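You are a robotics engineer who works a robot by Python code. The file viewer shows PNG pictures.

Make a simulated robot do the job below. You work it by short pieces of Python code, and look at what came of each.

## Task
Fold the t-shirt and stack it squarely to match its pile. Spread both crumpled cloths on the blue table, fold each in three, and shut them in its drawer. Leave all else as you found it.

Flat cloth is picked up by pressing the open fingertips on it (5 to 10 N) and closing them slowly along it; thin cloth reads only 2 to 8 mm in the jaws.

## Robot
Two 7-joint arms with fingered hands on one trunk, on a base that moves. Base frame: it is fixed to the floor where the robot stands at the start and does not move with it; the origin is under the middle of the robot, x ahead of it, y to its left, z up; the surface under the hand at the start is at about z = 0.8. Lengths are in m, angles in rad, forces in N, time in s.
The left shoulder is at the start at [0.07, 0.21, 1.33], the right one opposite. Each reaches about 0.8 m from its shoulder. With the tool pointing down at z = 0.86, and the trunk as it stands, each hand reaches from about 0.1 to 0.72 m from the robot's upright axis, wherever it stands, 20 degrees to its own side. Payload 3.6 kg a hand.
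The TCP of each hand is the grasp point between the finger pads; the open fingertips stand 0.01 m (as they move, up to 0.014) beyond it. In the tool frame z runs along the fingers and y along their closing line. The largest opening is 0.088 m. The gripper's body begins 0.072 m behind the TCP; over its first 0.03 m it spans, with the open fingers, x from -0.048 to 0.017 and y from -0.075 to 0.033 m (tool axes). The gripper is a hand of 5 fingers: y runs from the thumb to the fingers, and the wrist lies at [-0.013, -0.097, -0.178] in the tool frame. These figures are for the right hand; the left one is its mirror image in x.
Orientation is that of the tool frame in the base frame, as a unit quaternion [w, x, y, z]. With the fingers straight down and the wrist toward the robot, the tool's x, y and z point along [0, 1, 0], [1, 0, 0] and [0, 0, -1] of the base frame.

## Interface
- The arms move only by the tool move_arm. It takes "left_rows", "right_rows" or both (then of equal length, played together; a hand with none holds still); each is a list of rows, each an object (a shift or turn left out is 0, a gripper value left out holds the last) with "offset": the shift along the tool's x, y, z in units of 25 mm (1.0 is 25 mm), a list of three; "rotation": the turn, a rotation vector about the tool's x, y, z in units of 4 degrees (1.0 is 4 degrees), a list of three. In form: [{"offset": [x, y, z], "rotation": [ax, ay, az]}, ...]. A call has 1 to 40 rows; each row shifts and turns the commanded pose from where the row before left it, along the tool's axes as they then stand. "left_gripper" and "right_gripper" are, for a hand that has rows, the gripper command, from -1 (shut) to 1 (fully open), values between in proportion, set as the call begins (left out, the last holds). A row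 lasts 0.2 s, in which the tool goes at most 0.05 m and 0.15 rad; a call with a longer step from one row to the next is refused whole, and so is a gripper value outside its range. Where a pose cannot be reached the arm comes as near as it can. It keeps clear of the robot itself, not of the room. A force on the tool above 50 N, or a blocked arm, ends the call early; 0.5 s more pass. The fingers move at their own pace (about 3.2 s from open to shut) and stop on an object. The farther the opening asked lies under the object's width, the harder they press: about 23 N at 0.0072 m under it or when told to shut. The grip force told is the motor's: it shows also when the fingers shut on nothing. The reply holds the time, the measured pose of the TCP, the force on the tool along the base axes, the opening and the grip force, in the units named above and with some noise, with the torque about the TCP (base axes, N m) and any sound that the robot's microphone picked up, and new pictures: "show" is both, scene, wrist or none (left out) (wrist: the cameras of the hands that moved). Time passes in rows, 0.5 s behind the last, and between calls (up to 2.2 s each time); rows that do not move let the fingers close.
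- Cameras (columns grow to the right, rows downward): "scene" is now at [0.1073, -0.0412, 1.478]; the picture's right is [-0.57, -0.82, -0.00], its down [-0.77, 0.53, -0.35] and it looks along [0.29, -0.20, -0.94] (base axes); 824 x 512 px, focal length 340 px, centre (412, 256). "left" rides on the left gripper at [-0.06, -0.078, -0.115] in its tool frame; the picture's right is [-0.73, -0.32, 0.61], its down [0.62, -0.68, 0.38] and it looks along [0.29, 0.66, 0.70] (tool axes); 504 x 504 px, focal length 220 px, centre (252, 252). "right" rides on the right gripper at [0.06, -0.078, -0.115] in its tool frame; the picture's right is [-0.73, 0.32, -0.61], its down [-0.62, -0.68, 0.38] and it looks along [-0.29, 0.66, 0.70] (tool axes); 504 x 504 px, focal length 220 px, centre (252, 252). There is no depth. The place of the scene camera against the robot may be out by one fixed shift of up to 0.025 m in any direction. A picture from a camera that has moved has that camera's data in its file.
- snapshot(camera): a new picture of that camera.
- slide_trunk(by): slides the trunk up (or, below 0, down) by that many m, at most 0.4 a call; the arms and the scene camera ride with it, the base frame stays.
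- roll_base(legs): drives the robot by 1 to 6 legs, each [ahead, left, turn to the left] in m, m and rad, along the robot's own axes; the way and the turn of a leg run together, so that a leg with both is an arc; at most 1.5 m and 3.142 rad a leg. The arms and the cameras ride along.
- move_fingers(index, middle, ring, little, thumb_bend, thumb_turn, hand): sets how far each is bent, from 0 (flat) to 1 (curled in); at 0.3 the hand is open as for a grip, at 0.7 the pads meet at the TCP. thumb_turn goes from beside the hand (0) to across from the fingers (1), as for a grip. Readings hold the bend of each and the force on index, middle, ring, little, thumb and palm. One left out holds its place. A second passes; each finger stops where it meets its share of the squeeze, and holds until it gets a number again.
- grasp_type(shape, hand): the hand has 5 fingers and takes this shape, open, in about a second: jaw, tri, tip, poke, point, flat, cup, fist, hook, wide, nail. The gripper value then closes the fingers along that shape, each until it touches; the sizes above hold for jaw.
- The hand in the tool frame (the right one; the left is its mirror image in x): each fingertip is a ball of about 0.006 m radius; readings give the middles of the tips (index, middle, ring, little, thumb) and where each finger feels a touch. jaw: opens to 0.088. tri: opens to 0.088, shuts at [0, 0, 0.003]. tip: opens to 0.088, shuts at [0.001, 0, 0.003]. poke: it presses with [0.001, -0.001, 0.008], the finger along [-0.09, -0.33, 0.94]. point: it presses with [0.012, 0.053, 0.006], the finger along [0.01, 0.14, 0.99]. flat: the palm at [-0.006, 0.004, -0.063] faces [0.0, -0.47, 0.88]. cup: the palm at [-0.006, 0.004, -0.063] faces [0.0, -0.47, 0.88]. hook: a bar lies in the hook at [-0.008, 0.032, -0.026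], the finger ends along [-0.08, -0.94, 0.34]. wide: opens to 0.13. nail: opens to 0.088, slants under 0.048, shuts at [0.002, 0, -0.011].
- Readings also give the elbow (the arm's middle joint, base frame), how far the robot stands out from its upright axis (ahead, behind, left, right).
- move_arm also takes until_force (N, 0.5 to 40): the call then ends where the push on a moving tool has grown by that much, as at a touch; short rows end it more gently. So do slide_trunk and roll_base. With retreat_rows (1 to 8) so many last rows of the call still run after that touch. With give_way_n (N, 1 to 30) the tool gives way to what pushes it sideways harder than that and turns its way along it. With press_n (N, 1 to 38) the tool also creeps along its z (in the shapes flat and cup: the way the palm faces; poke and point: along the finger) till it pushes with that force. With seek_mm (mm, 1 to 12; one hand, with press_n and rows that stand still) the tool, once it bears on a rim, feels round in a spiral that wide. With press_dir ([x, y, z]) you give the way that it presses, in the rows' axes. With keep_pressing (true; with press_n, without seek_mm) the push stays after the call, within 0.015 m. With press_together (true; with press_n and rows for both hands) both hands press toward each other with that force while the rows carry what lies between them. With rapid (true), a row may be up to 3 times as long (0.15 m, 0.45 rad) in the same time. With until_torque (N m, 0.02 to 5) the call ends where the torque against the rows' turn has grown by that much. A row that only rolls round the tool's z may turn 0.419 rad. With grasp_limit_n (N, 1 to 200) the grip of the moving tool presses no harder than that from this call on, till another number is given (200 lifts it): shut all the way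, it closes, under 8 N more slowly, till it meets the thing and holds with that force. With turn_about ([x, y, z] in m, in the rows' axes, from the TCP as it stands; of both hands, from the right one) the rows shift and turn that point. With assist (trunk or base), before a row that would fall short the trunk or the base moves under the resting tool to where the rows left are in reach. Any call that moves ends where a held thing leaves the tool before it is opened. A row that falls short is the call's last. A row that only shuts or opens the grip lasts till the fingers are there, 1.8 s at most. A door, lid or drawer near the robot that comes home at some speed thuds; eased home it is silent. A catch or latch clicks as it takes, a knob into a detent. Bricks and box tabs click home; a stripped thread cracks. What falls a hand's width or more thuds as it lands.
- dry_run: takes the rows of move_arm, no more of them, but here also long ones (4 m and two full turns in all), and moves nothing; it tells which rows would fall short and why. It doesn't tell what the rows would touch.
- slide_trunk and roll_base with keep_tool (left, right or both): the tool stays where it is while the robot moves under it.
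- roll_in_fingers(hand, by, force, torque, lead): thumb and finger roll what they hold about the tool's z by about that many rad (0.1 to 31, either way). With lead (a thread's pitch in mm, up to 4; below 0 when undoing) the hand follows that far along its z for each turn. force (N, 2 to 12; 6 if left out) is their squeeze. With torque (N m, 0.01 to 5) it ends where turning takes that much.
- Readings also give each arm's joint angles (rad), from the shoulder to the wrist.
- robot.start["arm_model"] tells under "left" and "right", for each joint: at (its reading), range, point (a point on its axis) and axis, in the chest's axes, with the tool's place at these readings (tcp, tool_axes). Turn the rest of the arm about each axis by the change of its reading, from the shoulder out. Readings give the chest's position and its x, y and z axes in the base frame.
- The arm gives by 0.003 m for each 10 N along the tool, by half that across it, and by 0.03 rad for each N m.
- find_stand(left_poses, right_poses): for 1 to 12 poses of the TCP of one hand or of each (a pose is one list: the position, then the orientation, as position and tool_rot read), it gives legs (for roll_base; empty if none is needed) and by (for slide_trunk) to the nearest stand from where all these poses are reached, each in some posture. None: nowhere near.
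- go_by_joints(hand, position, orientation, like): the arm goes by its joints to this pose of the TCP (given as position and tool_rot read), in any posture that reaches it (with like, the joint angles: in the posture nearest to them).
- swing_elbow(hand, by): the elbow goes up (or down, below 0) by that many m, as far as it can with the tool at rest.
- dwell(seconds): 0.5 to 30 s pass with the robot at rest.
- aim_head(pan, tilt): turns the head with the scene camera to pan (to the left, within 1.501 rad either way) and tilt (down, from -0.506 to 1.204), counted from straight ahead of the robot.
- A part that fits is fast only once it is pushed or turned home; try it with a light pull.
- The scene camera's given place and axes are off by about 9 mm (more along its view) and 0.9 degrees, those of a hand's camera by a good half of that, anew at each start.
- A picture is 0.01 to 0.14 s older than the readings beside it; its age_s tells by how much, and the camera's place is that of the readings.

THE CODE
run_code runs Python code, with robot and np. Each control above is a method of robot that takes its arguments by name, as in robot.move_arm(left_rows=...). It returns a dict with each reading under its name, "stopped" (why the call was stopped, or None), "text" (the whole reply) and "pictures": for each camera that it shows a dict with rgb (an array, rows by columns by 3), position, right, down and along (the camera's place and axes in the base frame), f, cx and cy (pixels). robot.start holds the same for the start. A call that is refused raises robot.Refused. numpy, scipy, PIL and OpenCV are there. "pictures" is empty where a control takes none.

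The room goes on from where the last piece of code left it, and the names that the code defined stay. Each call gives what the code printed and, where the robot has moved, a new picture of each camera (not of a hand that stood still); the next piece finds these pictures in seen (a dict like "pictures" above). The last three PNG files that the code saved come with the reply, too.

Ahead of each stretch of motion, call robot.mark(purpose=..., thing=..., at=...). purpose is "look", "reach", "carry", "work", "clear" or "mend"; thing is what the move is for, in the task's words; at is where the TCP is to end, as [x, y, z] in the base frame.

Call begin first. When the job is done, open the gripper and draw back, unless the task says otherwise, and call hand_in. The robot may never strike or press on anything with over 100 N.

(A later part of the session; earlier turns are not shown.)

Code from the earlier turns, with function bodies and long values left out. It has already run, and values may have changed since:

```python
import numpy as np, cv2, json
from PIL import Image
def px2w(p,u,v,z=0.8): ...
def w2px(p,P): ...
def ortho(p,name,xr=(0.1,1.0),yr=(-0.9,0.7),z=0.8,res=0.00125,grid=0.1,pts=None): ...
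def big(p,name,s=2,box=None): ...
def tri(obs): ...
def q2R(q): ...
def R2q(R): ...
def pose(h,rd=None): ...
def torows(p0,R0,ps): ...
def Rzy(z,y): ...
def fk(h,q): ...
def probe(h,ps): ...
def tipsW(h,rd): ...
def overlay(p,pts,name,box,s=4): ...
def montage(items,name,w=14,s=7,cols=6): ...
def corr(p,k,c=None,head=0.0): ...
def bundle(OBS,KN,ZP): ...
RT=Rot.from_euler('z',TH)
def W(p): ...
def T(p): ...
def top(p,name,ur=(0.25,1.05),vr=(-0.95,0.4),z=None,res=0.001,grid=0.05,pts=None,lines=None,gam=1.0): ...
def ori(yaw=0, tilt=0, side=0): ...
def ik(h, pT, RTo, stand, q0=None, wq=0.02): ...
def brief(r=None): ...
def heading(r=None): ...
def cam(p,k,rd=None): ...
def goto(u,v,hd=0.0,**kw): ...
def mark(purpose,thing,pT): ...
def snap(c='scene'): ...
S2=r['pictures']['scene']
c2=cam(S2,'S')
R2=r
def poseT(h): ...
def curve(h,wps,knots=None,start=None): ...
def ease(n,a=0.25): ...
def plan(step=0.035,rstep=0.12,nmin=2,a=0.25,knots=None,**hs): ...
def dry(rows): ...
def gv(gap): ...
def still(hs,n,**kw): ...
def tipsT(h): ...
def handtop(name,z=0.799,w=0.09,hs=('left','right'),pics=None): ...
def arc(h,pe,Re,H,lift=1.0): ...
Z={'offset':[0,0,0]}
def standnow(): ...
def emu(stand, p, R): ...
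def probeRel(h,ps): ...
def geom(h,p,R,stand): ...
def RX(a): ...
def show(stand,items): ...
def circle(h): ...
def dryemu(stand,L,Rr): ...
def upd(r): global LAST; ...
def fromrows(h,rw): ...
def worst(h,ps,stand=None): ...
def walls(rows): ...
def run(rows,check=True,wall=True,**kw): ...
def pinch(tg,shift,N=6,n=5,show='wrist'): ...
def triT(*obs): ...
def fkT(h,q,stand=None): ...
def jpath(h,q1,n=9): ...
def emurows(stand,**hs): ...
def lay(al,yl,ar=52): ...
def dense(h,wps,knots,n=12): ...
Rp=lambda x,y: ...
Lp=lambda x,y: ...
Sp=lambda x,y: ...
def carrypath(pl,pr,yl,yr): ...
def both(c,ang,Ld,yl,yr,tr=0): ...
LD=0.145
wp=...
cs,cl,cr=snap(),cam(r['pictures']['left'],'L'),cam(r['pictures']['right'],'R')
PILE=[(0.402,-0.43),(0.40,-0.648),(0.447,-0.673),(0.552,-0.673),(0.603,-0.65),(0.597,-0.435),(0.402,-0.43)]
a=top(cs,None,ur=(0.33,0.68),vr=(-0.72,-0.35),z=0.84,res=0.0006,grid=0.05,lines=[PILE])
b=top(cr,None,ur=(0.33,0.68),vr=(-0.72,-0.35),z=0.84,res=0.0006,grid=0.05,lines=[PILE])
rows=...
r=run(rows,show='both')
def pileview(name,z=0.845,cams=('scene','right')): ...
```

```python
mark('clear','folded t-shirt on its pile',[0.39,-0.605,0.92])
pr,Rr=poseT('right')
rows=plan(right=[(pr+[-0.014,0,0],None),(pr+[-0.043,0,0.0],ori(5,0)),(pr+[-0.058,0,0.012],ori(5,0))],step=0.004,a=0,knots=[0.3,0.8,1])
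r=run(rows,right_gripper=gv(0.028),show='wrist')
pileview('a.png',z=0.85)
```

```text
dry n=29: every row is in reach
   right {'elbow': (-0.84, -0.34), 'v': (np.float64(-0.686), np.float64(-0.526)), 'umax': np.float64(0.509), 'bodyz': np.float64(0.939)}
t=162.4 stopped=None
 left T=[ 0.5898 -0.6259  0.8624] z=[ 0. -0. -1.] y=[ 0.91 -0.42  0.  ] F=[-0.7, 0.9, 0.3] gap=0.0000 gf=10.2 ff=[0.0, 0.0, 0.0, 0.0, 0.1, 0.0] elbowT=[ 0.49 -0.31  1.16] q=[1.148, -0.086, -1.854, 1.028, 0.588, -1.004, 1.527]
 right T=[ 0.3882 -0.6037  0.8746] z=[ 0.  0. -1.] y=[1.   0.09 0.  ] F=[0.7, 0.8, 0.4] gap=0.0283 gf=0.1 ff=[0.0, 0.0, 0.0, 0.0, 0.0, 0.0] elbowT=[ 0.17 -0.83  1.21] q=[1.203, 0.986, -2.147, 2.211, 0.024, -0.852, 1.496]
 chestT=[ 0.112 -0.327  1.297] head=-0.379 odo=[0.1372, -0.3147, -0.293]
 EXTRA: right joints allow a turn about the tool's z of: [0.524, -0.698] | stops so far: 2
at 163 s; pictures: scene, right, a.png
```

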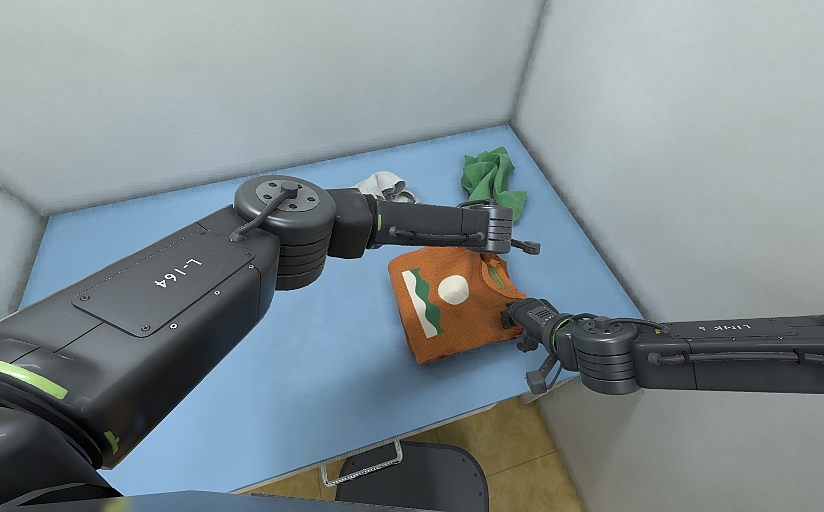

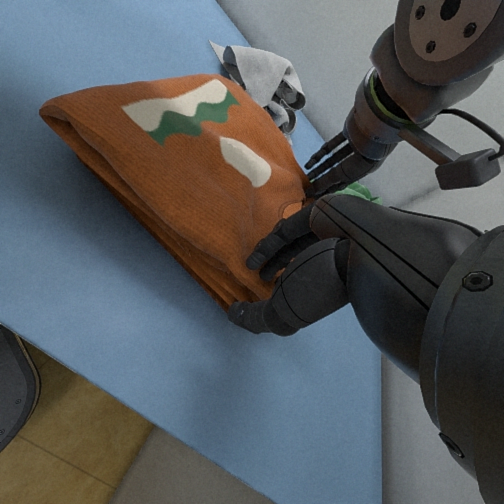

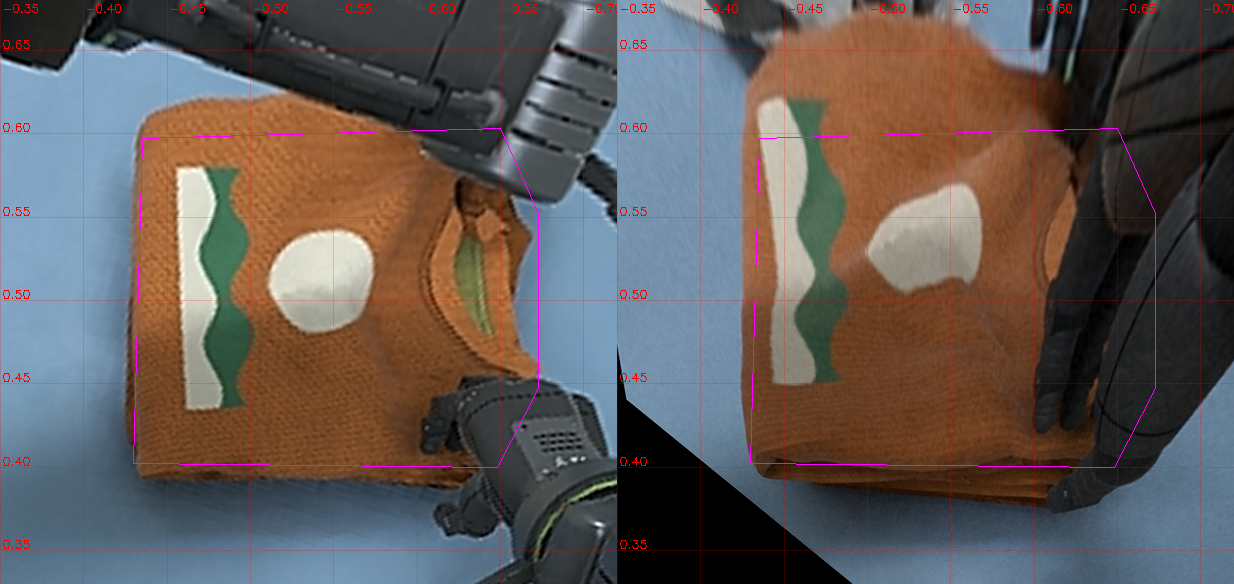

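```python
mark('clear','folded t-shirt on its pile',[0.66,-0.35,0.94])
pl,Rl=poseT('left');pr,Rr=poseT('right')
rows=plan(left=[(pl+[0.011,-0.002,0],None),(pl+[0.022,-0.003,0.006],None)],right=[(pr+[-0.003,0.005,0.015],None),(pr+[-0.003,0.015,0.035],None)],step=0.005,a=0,knots=[0.55,1])
r=run(rows,left_gripper=gv(0.026))
rows=plan(left=[((0.63,-0.60,0.93),ori(-25)),((0.64,-0.22,0.93),ori(-15))],right=[((0.39,-0.56,0.925),ori(8)),((0.40,-0.33,0.93),ori(15))],step=0.04,knots=[0.2,1])
r=run(rows)
pileview('a.png',z=0.85,cams=('scene',))
```

```text
dry n=12: every row is in reach
   left {'elbow': (-0.45, -0.29), 'v': (np.float64(-0.675), np.float64(-0.513)), 'umax': np.float64(0.686), 'bodyz': np.float64(0.942)}
   right {'elbow': (-0.84, -0.33), 'v': (np.float64(-0.686), np.float64(-0.511)), 'umax': np.float64(0.452), 'bodyz': np.float64(0.956)}
t=167.0 stopped=None
 left T=[ 0.6117 -0.629   0.8684] z=[ 0. -0. -1.] y=[ 0.91 -0.42  0.  ] F=[-0.4, 0.6, -0.6] gap=0.0256 gf=0.1 ff=[0.1, 0.0, 0.0, 0.0, 0.0, 0.0] elbowT=[ 0.48 -0.3   1.15] q=[1.058, -0.086, -1.639, 0.934, 0.492, -1.009, 1.34]
 right T=[ 0.3853 -0.5894  0.909 ] z=[ 0.  0. -1.] y=[1.   0.09 0.  ] F=[0.0, 0.4, 0.4] gap=0.0283 gf=0.0 ff=[0.0, 0.1, 0.0, 0.1, 0.0, 0.0] elbowT=[ 0.17 -0.84  1.23] q=[1.257, 0.998, -2.129, 2.327, 0.105, -0.942, 1.457]
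 chestT=[ 0.112 -0.327  1.298] head=-0.379 odo=[0.1372, -0.3147, -0.293]
 EXTRA: left joints allow a turn about the tool's z of: [0.698, -0.524] | right joints allow a turn about the tool's z of: [0.524, -0.698] | stops so far: 2
dry n=20: every row is in reach
   left {'elbow': (-0.46, 0.07), 'v': (np.float64(-0.674), np.float64(-0.122)), 'umax': np.float64(0.711), 'bodyz': np.float64(0.954)}
   right {'elbow': (-0.84, -0.24), 'v': (np.float64(-0.67), np.float64(-0.267)), 'umax': np.float64(0.47), 'bodyz': np.float64(0.99)}
t=172.4 stopped=None
 left T=[ 0.6404 -0.2201  0.9296] z=[-0.01 -0.   -1.  ] y=[ 0.96 -0.26 -0.01] F=[0.1, 0.6, -0.6] gap=0.0256 gf=0.1 ff=[0.0, 0.0, 0.0, 0.0, 0.0, 0.0] elbowT=[0.46 0.07 1.23] q=[1.021, 1.244, -1.609, 2.086, 0.428, -0.953, 1.393]
 right T=[ 0.4008 -0.3292  0.9297] z=[-0.  0. -1.] y=[ 0.97  0.26 -0.  ] F=[0.5, 0.1, 0.7] gap=0.0283 gf=0.2 ff=[0.0, 0.0, 0.0, 0.0, 0.1, 0.0] elbowT=[ 0.37 -0.64  1.19] q=[1.269, 0.04, -2.084, 2.154, 0.361, -1.41, 1.758]
 chestT=[ 0.113 -0.324  1.297] head=-0.379 odo=[0.1372, -0.3147, -0.293]
 EXTRA: left joints allow a turn about the tool's z of: [0.524, -0.524] | right joints allow a turn about the tool's z of: [0.0, -2.094] | stops so far: 2
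at 172 s; pictures: scene, right, left, a.png
```

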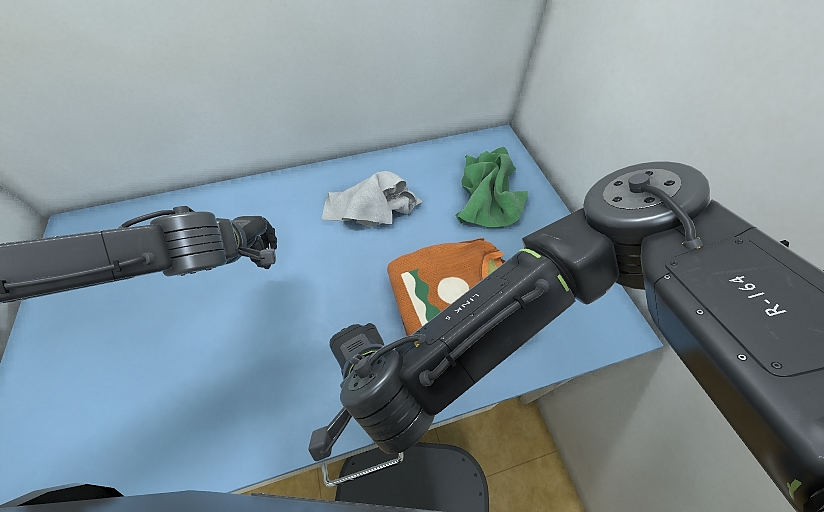

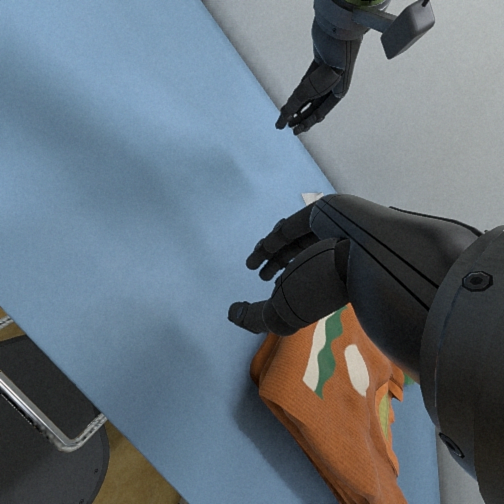

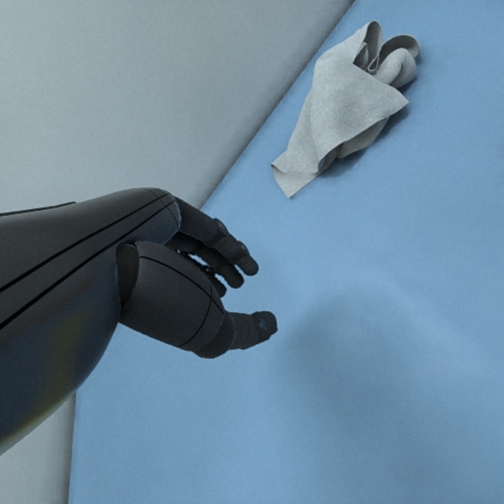

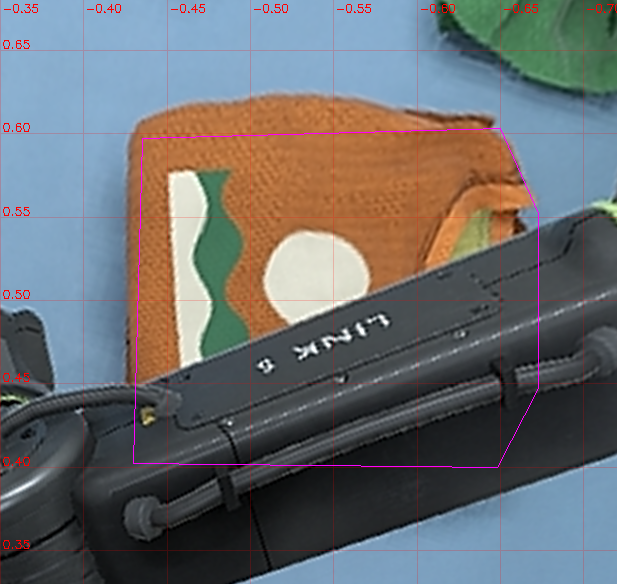

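```python
cs,cl=snap(),snap('left')
big(cl,'a.png',5,(255,5,435,210))
big(c2,'b.png',5,(460,200,720,325))
big(cs,'c.png',6,(315,135,535,235))
```

```text
at 172 s; pictures: a.png, b.png, c.png
```

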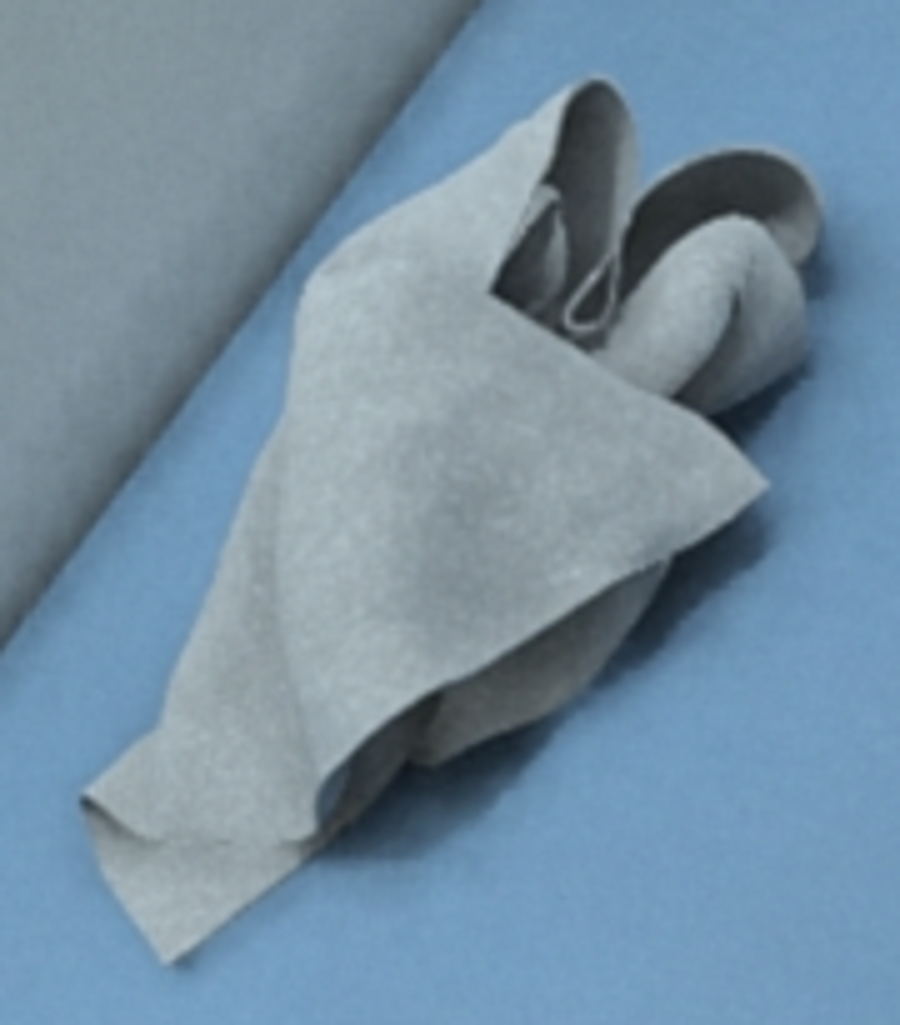

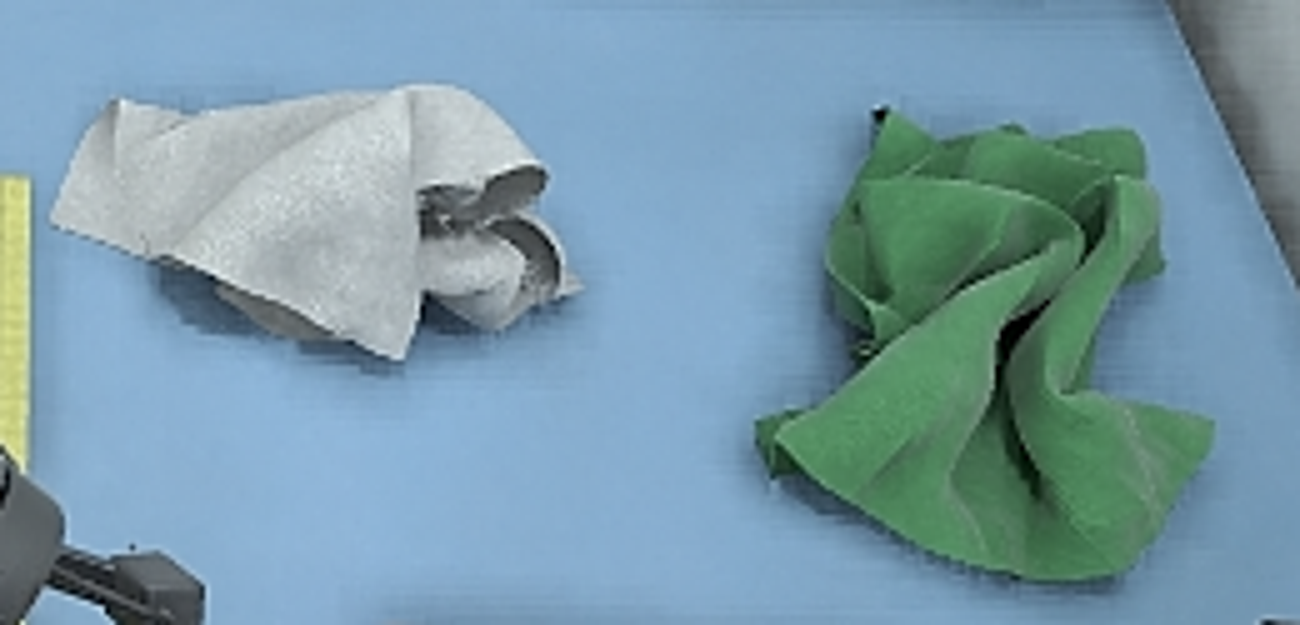

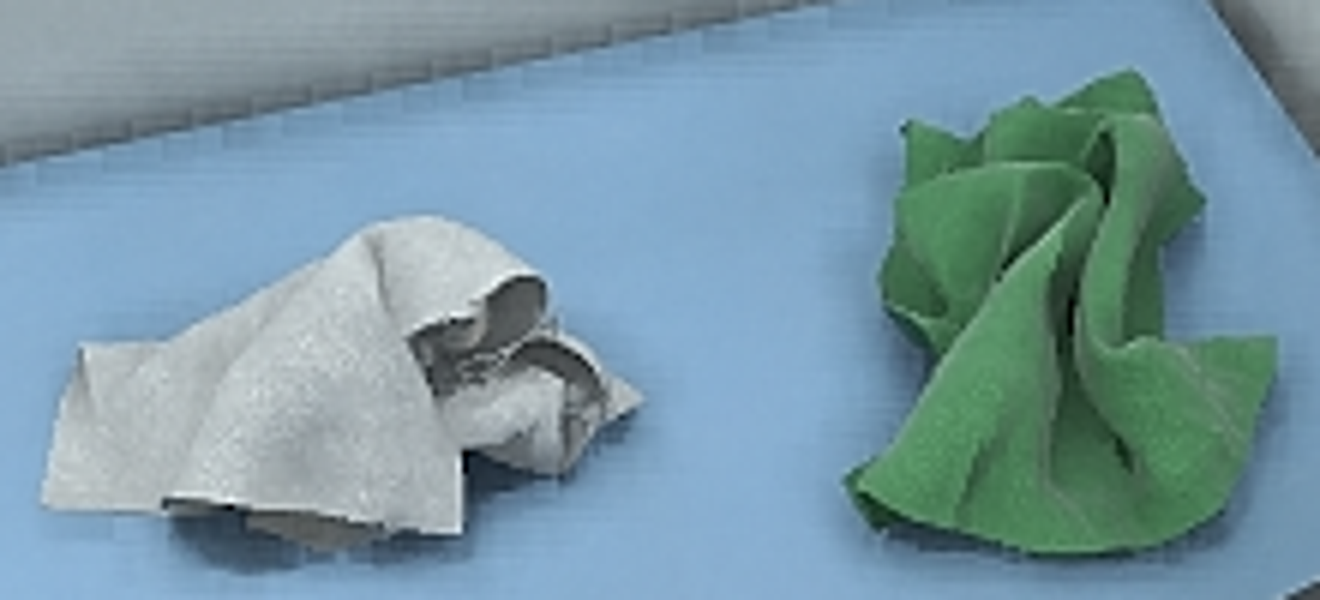

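```python
c2=corr(S2,'S',head=heading(R2))
La=lambda x,y:(cl,255+x/5,5+y/5);Sb=lambda x,y:(c2,460+x/5,200+y/5);Sc=lambda x,y:(cs,315+x/6,135+y/6)
print('A',triT(La(168,966),Sb(50,220),Sc(40,507)))
print('A fold',triT(La(82,800),Sb(118,100),Sc(80,345)))
print('A overlap',triT(La(316,832),Sb(148,256)))
print('B',triT(La(768,486),Sb(402,360),Sc(460,533)))
print('B kink',triT(La(492,292),Sb(417,195),Sc(405,335)))
print('lobe',triT(La(425,767),Sb(215,288),Sc(245,513)))
print('lobe2',triT(La(800,345),Sb(500,332),Sc(562,475)))
print('C',triT(Sb(582,290),Sc(643,400)))
print('G2',triT(Sb(1214,421),Sc(1277,337)))
print('G1 fold',triT(Sb(778,435),Sc(852,487)))
print('G1 tip',triT(Sb(772,478),Sc(882,532)))
print('G1 b',triT(Sb(755,422),Sc(843,480)))
print('G far-left tip',triT(Sb(880,107),Sc(903,122)))
print('G right tip',triT(Sb(1164,270),Sc(1205,205)))
top(c2,'a.png',ur=(0.6,0.95),vr=(-0.9,-0.28),z=0.815,res=0.0005,grid=0.02)
```

```text
A (array([ 0.808, -0.316,  0.798]), [[-0.0, -0.0], [-0.1, 0.2], [0.1, -0.2]])
A fold (array([ 0.873, -0.347,  0.814]), [[-0.1, -0.4], [-0.3, -0.1], [0.3, 0.3]])
A overlap (array([ 0.78 , -0.361,  0.813]), [[-1.1, 0.3], [0.4, 0.4]])
B (array([ 0.735, -0.473,  0.811]), [[0.2, 0.3], [0.0, 0.2], [-0.1, -0.3]])
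B kink (array([ 0.789, -0.468,  0.867]), [[0.4, -0.1], [0.2, -0.6], [-0.1, 0.5]])
lobe (array([ 0.775, -0.394,  0.802]), [[-0.6, -0.3], [0.3, -0.3], [0.0, 0.8]])
lobe2 (array([ 0.76 , -0.522,  0.802]), [[2.0, 0.5], [-0.4, -0.1], [-0.0, -0.9]])
C (array([ 0.788, -0.566,  0.799]), [[-0.0, 0.0], [0.0, -0.0]])
G2 (array([ 0.739, -0.834,  0.804]), [[-0.0, 0.1], [0.0, -0.1]])
G1 fold (array([ 0.702, -0.624,  0.825]), [[-0.4, 0.5], [0.2, -0.6]])
G1 tip (array([ 0.704, -0.642,  0.785]), [[0.0, -0.0], [0.0, 0.0]])
G1 b (array([ 0.722, -0.63 ,  0.802]), [[-0.1, 0.1], [0.1, -0.1]])
G far-left tip (array([ 0.906, -0.73 ,  0.807]), [[-0.0, 0.0], [0.0, -0.0]])
G right tip (array([ 0.821, -0.841,  0.802]), [[-0.0, 0.1], [0.0, -0.1]])
at 172 s; pictures: a.png
```

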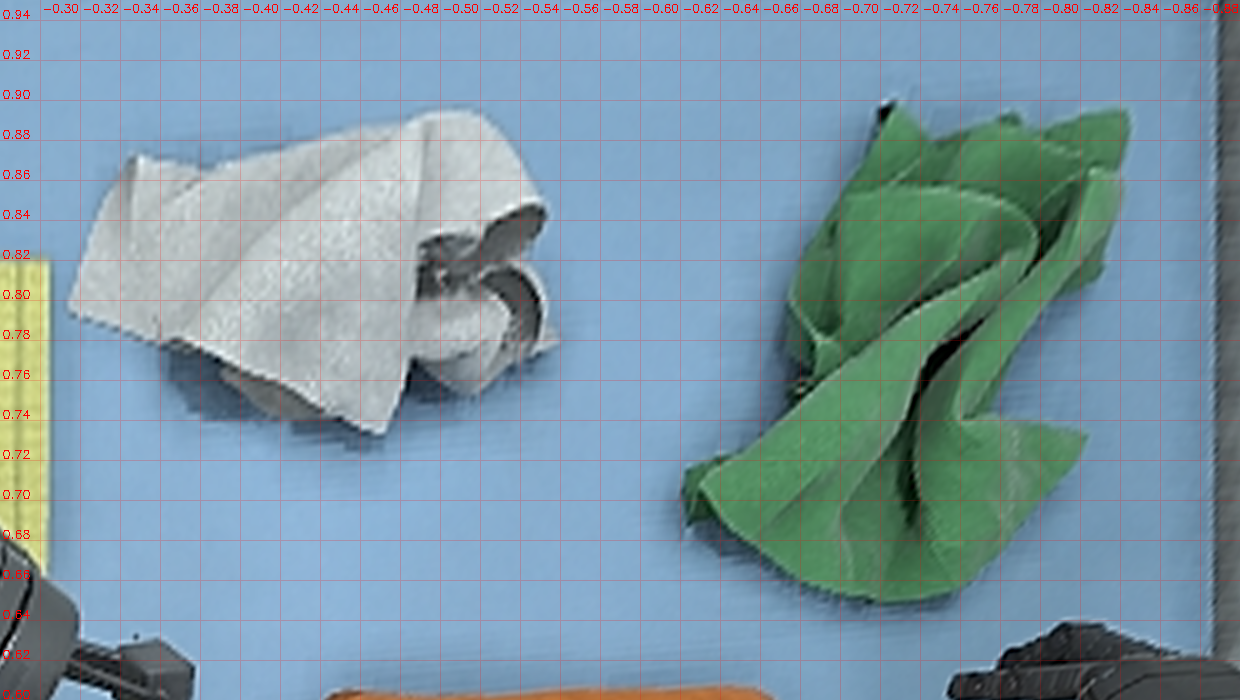

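```python
mark('reach','grey cloth',[0.8135,-0.3275,0.81])
r=goto(0.25,-0.34,0.0);brief()
r=upd(robot.aim_head(pan=0.0,tilt=0.95))
ql=ik('left',(0.81,-0.30,0.88),ori(-60),standnow(),q0=[0.4,0.3,-0.6,1.2,0.6,-0.9,0]);print(ql);jpath('left',ql[0],6)
qr=ik('right',(0.735,-0.47,0.90),ori(35),standnow(),q0=[0.3,0.3,-0.6,1.4,0.3,-0.9,0]);print(qr);jpath('right',qr[0],6)
```

```text
t=174.1 stopped=None
 left T=[ 0.6991 -0.046   0.9315] z=[-0. -0. -1.] y=[ 0.99  0.12 -0.  ] F=[0.2, 0.5, -0.9] gap=0.0256 gf=0.2 ff=[0.1, 0.1, 0.0, 0.0, 0.0, 0.0] elbowT=[0.42 0.15 1.23] q=[1.021, 1.246, -1.609, 2.091, 0.426, -0.956, 1.395]
 right T=[ 0.5172 -0.2365  0.9306] z=[-0.  0. -1.] y=[ 0.8  0.6 -0. ] F=[-0.1, 0.2, 1.1] gap=0.0283 gf=0.1 ff=[0.0, 0.0, 0.1, 0.0, 0.0, 0.1] elbowT=[ 0.61 -0.54  1.19] q=[1.267, 0.04, -2.084, 2.157, 0.36, -1.414, 1.759]
 chestT=[ 0.248 -0.339  1.297] head=0.003 odo=[0.2733, -0.3181, 0.085]
 EXTRA: stops so far: 2
(array([ 0.63,  0.24, -0.71,  1.25,  0.89, -1.07, -0.57]), 0.0, 0.0, array([ 0.52, -0.07,  1.06]))
0.00 [ 0.702 -0.042  0.931] z [-0. -0. -1.] y [ 0.99  0.12 -0.  ] elb [0.43 0.16 1.23] wr [ 0.6  -0.04  1.11]
0.20 [ 0.752 -0.083  0.927] z [ 0.    0.11 -0.99] y [ 0.99 -0.14 -0.01] elb [0.47 0.13 1.19] wr [ 0.66 -0.08  1.11]
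0.40 [ 0.789 -0.132  0.922] z [ 0.01  0.17 -0.99] y [ 0.93 -0.36 -0.05] elb [0.5  0.09 1.16] wr [ 0.7  -0.12  1.1 ]
0.60 [ 0.812 -0.184  0.915] z [ 0.02  0.17 -0.99] y [ 0.83 -0.56 -0.08] elb [0.51 0.04 1.12] wr [ 0.74 -0.15  1.1 ]
0.80 [ 0.819 -0.24   0.901] z [ 0.01  0.11 -0.99] y [ 0.68 -0.73 -0.07] elb [ 0.52 -0.01  1.09] wr [ 0.76 -0.18  1.09]
1.00 [ 0.81 -0.3   0.88] z [-0.  0. -1.] y [ 0.5  -0.87 -0.  ] elb [ 0.52 -0.07  1.07] wr [ 0.77 -0.21  1.06]
(array([ 0.25,  0.52, -0.51,  1.85,  0.6 , -1.14, -0.02]), 0.0, 0.0, array([ 0.41, -0.68,  1.04]))
0.00 [ 0.521 -0.233  0.931] z [ 0.  0. -1.] y [0.8 0.6 0. ] elb [ 0.61 -0.53  1.19] wr [ 0.45 -0.3   1.11]
0.20 [ 0.541 -0.197  0.962] z [-0.08  0.08 -0.99] y [ 0.77  0.64 -0.01] elb [ 0.59 -0.56  1.14] wr [ 0.49 -0.28  1.14]
0.40 [ 0.592 -0.202  0.978] z [-0.11  0.14 -0.98] y [0.76 0.65 0.01] elb [ 0.56 -0.59  1.1 ] wr [ 0.55 -0.3   1.15]
0.60 [ 0.656 -0.252  0.97 ] z [-0.09  0.16 -0.98] y [0.78 0.63 0.03] elb [ 0.51 -0.62  1.07] wr [ 0.6  -0.35  1.14]
0.80 [ 0.709 -0.344  0.94 ] z [-0.05  0.11 -0.99] y [0.8  0.6  0.03] elb [ 0.47 -0.65  1.05] wr [ 0.65 -0.43  1.11]
1.00 [ 0.735 -0.471  0.9  ] z [ 0. -0. -1.] y [ 0.82  0.58 -0.  ] elb [ 0.41 -0.69  1.04] wr [ 0.66 -0.54  1.08]
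at 175 s; pictures: scene, right, left
```

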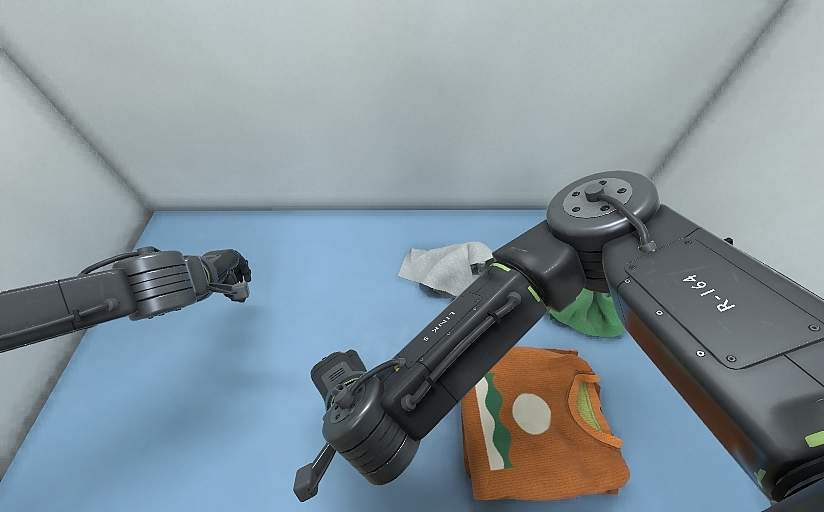

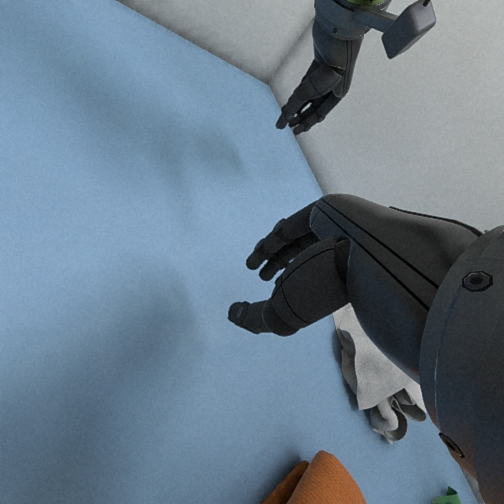

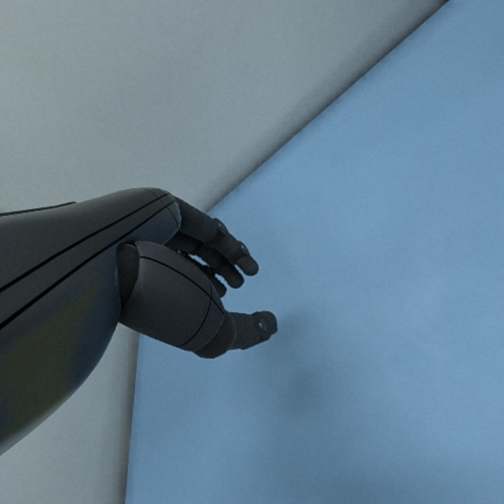

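```python
def gj(h,p,R,like):
    r=upd(robot.go_by_joints(hand=h,position=[float(x) for x in W(p)],orientation=R2q(RT*R),like=[float(x) for x in like]));brief();return r
gj('right',(0.735,-0.47,0.90),ori(35),qr[0])
gj('left',(0.81,-0.30,0.88),ori(-60),ql[0])
rows=plan(left=[((0.8135,-0.3275,0.826),ori(-60))],right=[((0.741,-0.468,0.856),ori(35))],step=0.02)
r=run(rows,left_gripper=gv(0.02),right_gripper=gv(0.027),show='wrist')
handtop('a.png',z=0.802,pics=r['pictures'])
```

```text
t=177.7 stopped=None
 left T=[ 0.7023 -0.0453  0.9298] z=[-0.01 -0.   -1.  ] y=[ 0.99  0.12 -0.01] F=[-0.9, 0.3, -0.5] gap=0.0256 gf=0.0 ff=[0.0, 0.0, 0.0, 0.1, 0.1, 0.1] elbowT=[0.42 0.15 1.23] q=[1.021, 1.244, -1.609, 2.084, 0.428, -0.951, 1.393]
 right T=[ 0.7352 -0.4706  0.9004] z=[-0.  0. -1.] y=[ 0.82  0.58 -0.  ] F=[-0.3, 0.6, 0.9] gap=0.0283 gf=0.2 ff=[0.0, 0.1, 0.0, 0.0, 0.0, 0.0] elbowT=[ 0.41 -0.69  1.04] q=[0.258, 0.517, -0.518, 1.852, 0.597, -1.145, -0.009]
 chestT=[ 0.251 -0.339  1.297] head=0.003 odo=[0.2736, -0.3181, 0.085]
 EXTRA: stops so far: 2
t=180.8 stopped=None
 left T=[ 0.8102 -0.3     0.8801] z=[-0.  0. -1.] y=[ 0.5  -0.87 -0.  ] F=[-0.2, 0.7, -0.5] gap=0.0256 gf=0.1 ff=[0.1, 0.1, 0.0, 0.1, 0.1, 0.0] elbowT=[ 0.51 -0.07  1.07] q=[0.628, 0.25, -0.705, 1.26, 0.895, -1.075, -0.572]
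 right T=[ 0.7352 -0.4715  0.8998] z=[-0.  0. -1.] y=[ 0.82  0.57 -0.  ] F=[-0.5, 0.3, 1.1] gap=0.0283 gf=0.0 ff=[0.0, 0.0, 0.1, 0.0, 0.1, 0.0] elbowT=[ 0.41 -0.69  1.04] q=[0.258, 0.518, -0.518, 1.854, 0.595, -1.147, -0.007]
 chestT=[ 0.252 -0.34   1.297] head=0.003 odo=[0.2736, -0.3181, 0.085]
 EXTRA: stops so far: 2
dry n=4: every row is in reach
   left {'elbow': (-0.32, -0.03), 'v': (np.float64(-0.389), np.float64(-0.155)), 'umax': np.float64(0.885), 'bodyz': np.float64(0.906)}
   right {'elbow': (-0.76, -0.32), 'v': (np.float64(-0.597), np.float64(-0.417)), 'umax': np.float64(0.818), 'bodyz': np.float64(0.936)}
t=182.9 stopped=None
 left T=[ 0.813  -0.3274  0.8263] z=[ 0.  0. -1.] y=[ 0.5  -0.87 -0.  ] F=[-0.6, 0.5, -0.2] gap=0.0216 gf=0.2 ff=[0.1, 0.0, 0.0, 0.1, 0.0, 0.0] elbowT=[ 0.52 -0.11  1.06] q=[0.632, 0.133, -0.735, 1.018, 0.885, -0.92, -0.681]
 right T=[ 0.7411 -0.4665  0.8564] z=[ 0.  0. -1.] y=[0.82 0.57 0.  ] F=[-0.2, 0.1, 1.6] gap=0.0274 gf=0.1 ff=[0.1, 0.0, 0.0, 0.0, 0.0, 0.1] elbowT=[ 0.41 -0.68  1.03] q=[0.243, 0.475, -0.552, 1.719, 0.562, -1.019, -0.056]
 chestT=[ 0.252 -0.34   1.297] head=0.003 odo=[0.2736, -0.3181, 0.085]
 EXTRA: left joints allow a turn about the tool's z of: [0.524, -1.222] | right joints allow a turn about the tool's z of: [1.222, -2.269] | stops so far: 2
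at 183 s; pictures: scene, right, left, a.png
```

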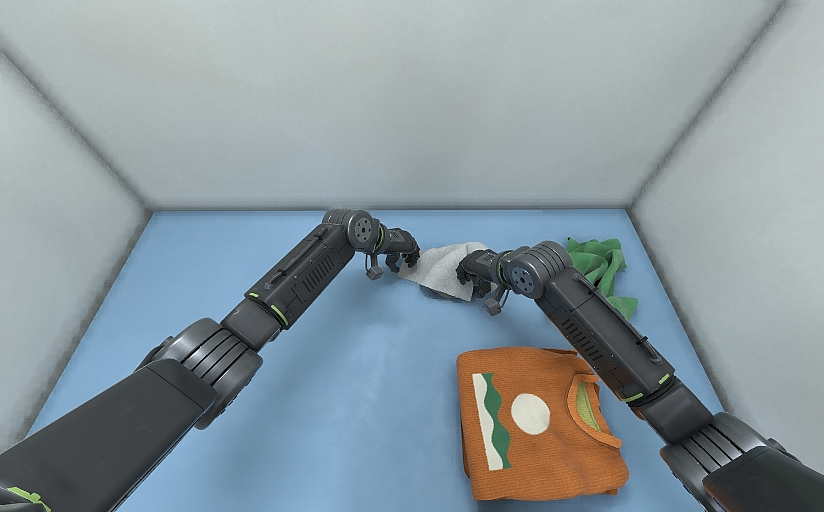

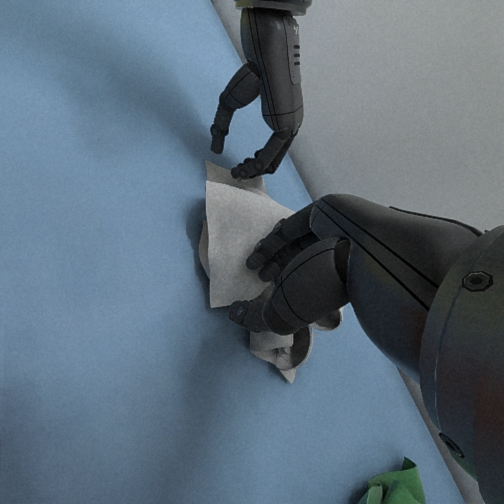

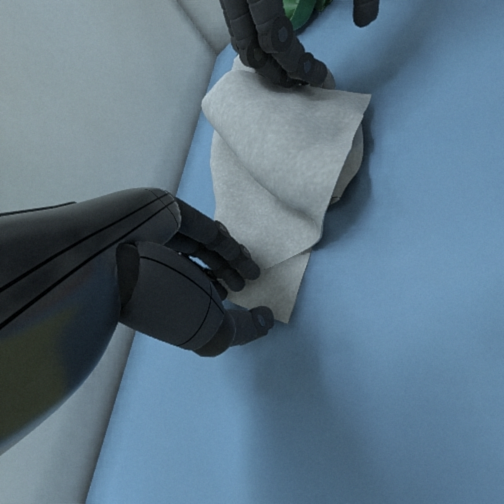

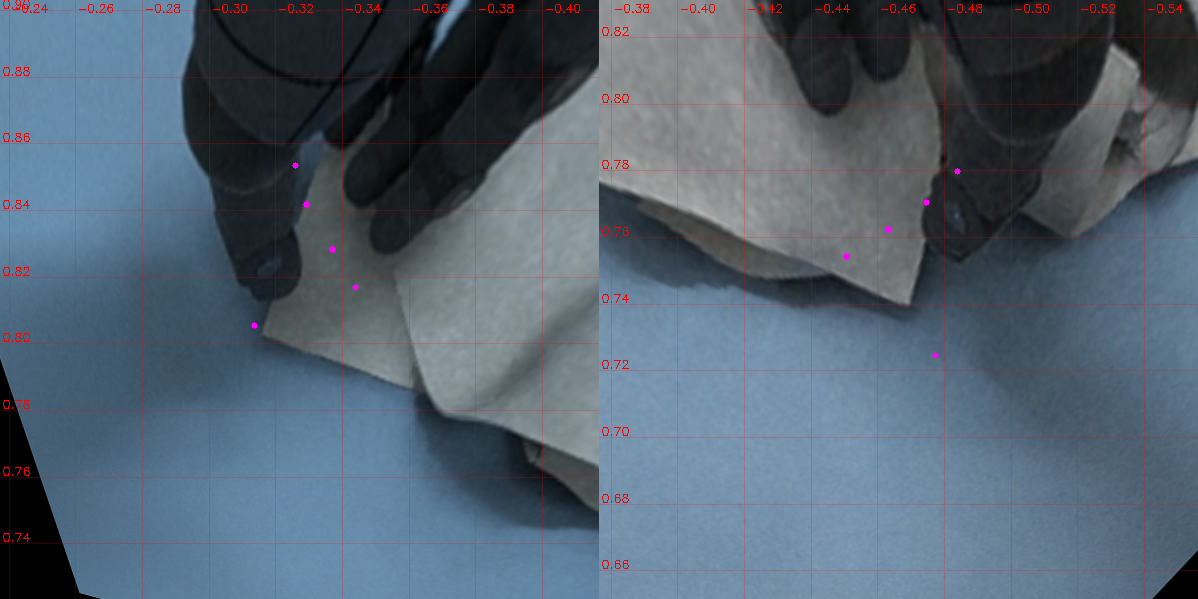

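```python
rows=plan(left=[((0.8125,-0.331,0.818),None),((0.8125,-0.331,0.811),None)],right=[((0.737,-0.467,0.83),ori(25,15)),((0.738,-0.467,0.816),ori(25,15))],step=0.012,rstep=0.12,knots=[0.65,1])
for k in rows: rows[k]+=[Z]*3
r=run(rows,press_n=6,show='wrist');A=r['pictures']
r=run({'left_rows':[{'offset':[0,0.005/5/0.025,0]}]*5+[Z]*2,'right_rows':[Z]*7},check=False,left_gripper=-1,right_gripper=-1,press_n=6,show='wrist');B=r['pictures']
print(r['left_fingertips'],r['right_fingertips'])
mark('carry','grey cloth',[0.7,-0.1,1.1])
r=run(plan(left=[((0.805,-0.30,0.88),ori(-55))],right=[((0.735,-0.475,0.885),ori(25,15))],step=0.018))
Image.fromarray(np.vstack([np.hstack([A['left']['rgb'],A['right']['rgb']]),np.hstack([B['left']['rgb'],B['right']['rgb']])])).save('a.png')
```

```text
dry n=9: every row is in reach
   left {'elbow': (-0.3, -0.07), 'v': (np.float64(-0.393), np.float64(-0.178)), 'umax': np.float64(0.884), 'bodyz': np.float64(0.891)}
   right {'elbow': (-0.75, -0.33), 'v': (np.float64(-0.598), np.float64(-0.417)), 'umax': np.float64(0.817), 'bodyz': np.float64(0.874)}
t=185.3 stopped=None
 left T=[ 0.8134 -0.3321  0.8099] z=[ 0.01 -0.   -1.  ] y=[ 0.5  -0.87  0.  ] F=[0.4, -0.1, 6.0] gap=0.0164 gf=1.8 ff=[0.1, 0.0, 0.1, 0.1, 0.1, 0.0] elbowT=[ 0.52 -0.12  1.06] q=[0.637, 0.098, -0.733, 0.925, 0.902, -0.867, -0.738]
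 right T=[ 0.7356 -0.4684  0.8302] z=[ 0.24  0.11 -0.97] y=[0.88 0.41 0.26] F=[0.0, 0.3, 1.4] gap=0.0274 gf=0.0 ff=[0.0, 0.1, 0.0, 0.1, 0.0, 0.1] elbowT=[ 0.35 -0.66  1.01] q=[0.01, 0.41, -0.443, 1.723, 0.326, -0.642, 0.058]
 chestT=[ 0.251 -0.34   1.297] head=0.003 odo=[0.2737, -0.3182, 0.085]
 EXTRA: left joints allow a turn about the tool's z of: [0.349, -1.222] | right joints allow a turn about the tool's z of: [0.698, -4.189] | stops so far: 2
   left {'elbow': (-0.29, -0.08), 'v': (np.float64(-0.398), np.float64(-0.182)), 'umax': np.float64(0.888), 'bodyz': np.float64(0.89)}
   right {'elbow': (-0.75, -0.34), 'v': (np.float64(-0.599), np.float64(-0.426)), 'umax': np.float64(0.808), 'bodyz': np.float64(0.888)}
t=187.9 stopped=None
 left T=[ 0.8147 -0.336   0.8098] z=[ 0. -0. -1.] y=[ 0.5  -0.87  0.  ] F=[-1.4, 1.1, 5.3] gap=0.0065 gf=9.7 ff=[0.0, 0.0, 0.1, 0.0, 0.1, 0.0] elbowT=[ 0.52 -0.12  1.06] q=[0.648, 0.082, -0.733, 0.899, 0.904, -0.862, -0.744]
 right T=[ 0.7355 -0.468   0.8282] z=[ 0.24  0.11 -0.97] y=[0.88 0.41 0.26] F=[0.1, -0.3, 1.3] gap=0.0000 gf=3.3 ff=[0.0, 0.0, 0.1, 0.0, 0.0, 0.0] elbowT=[ 0.35 -0.66  1.01] q=[0.012, 0.407, -0.445, 1.714, 0.326, -0.637, 0.056]
 chestT=[ 0.25  -0.34   1.297] head=0.003 odo=[0.2736, -0.3181, 0.085]
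 EXTRA: left joints allow a turn about the tool's z of: [0.349, -1.222] | right joints allow a turn about the tool's z of: [0.698, -4.189] | stops so far: 2
[[-0.0033, 0.007, 0.002], [0.0086, 0.0068, 0.0019], [0.0239, 0.0038, 0.0006], [0.036, 0.0053, -0.0096], [-0.0013, -0.0044, 0.0007]] [[0.0044, 0.0014, 0.0035], [-0.0107, 0.0019, 0.0032], [-0.0229, 0.0026, 0.0005], [-0.0357, 0.0046, -0.0101], [-0.0008, -0.0061, 0.0024]]
dry n=6: every row is in reach
   left {'elbow': (-0.33, -0.02), 'v': (np.float64(-0.395), np.float64(-0.153)), 'umax': np.float64(0.886), 'bodyz': np.float64(0.896)}
   right {'elbow': (-0.77, -0.32), 'v': (np.float64(-0.606), np.float64(-0.426)), 'umax': np.float64(0.808), 'bodyz': np.float64(0.891)}
t=190.2 stopped=None
 left T=[ 0.8057 -0.2989  0.8773] z=[ 0.  0. -1.] y=[ 0.57 -0.82  0.  ] F=[-0.4, 0.1, -0.7] gap=0.0045 gf=10.0 ff=[0.1, 0.1, 0.1, 0.1, 0.0, 0.1] elbowT=[ 0.5  -0.07  1.06] q=[0.586, 0.257, -0.693, 1.318, 0.815, -1.056, -0.463]
 right T=[ 0.7353 -0.4754  0.8851] z=[ 0.23  0.11 -0.97] y=[0.88 0.41 0.26] F=[0.2, 0.4, 1.0] gap=0.0000 gf=3.0 ff=[0.0, 0.0, 0.0, 0.1, 0.0, 0.1] elbowT=[ 0.35 -0.68  1.02] q=[0.016, 0.464, -0.403, 1.906, 0.356, -0.806, 0.099]
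 chestT=[ 0.251 -0.34   1.297] head=0.003 odo=[0.2736, -0.3181, 0.085]
 EXTRA: left joints allow a turn about the tool's z of: [1.047, -1.396] | right joints allow a turn about the tool's z of: [0.873, -4.189] | stops so far: 2
at 190 s; pictures: scene, right, left, a.png
```

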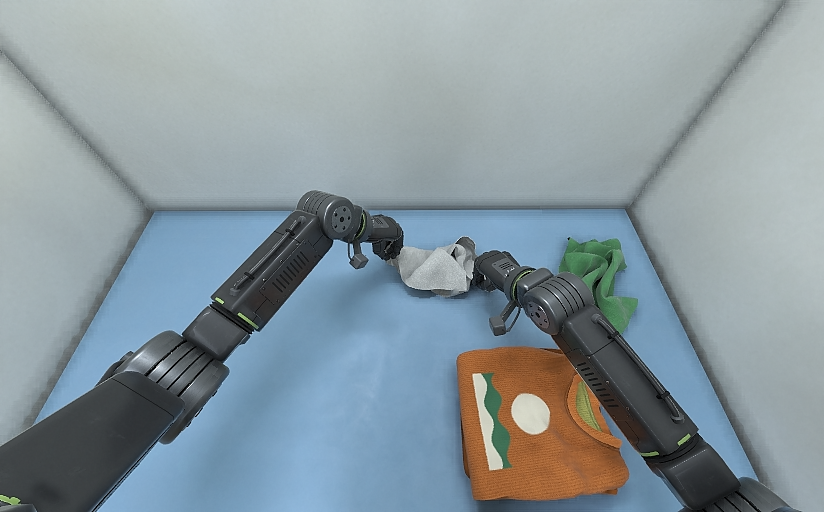

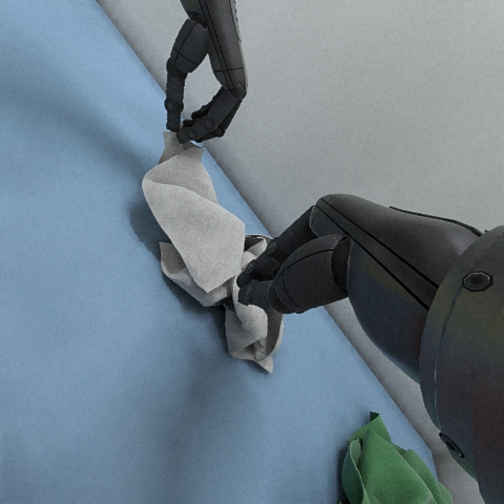

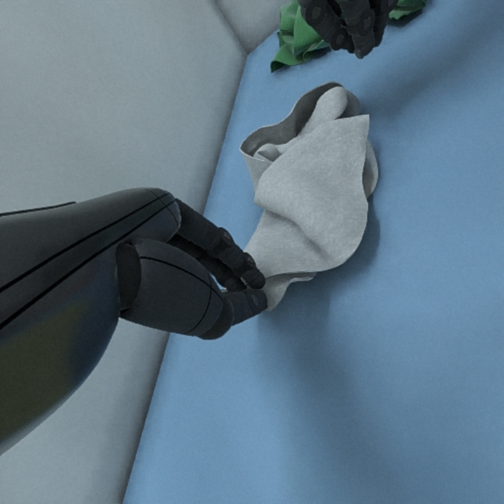

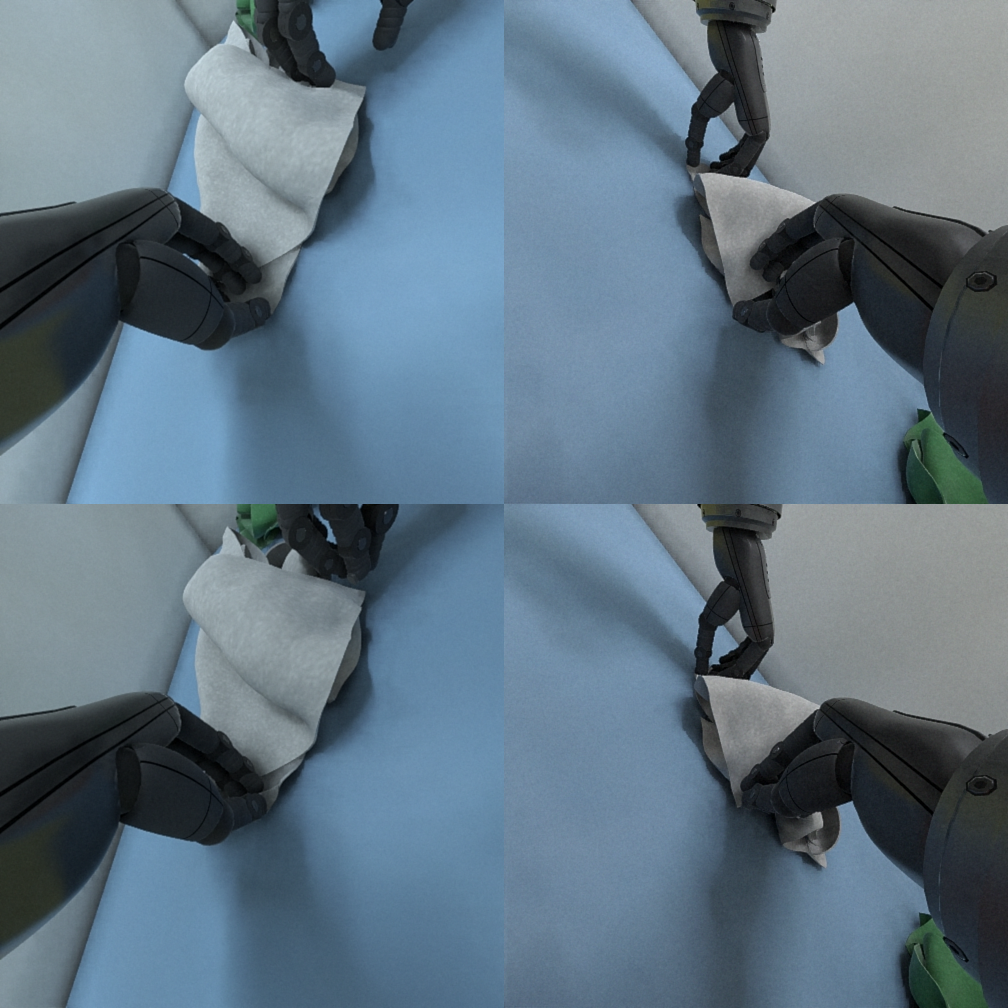

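```python
cs,cl,cr=snap(),snap('left'),snap('right')
big(cl,'a.png',4,(225,70,400,320))
big(cs,'b.png',9,(385,225,495,305))
big(cr,'c.png',4,(130,120,300,380))
```

```text
at 193 s; pictures: a.png, b.png, c.png
```

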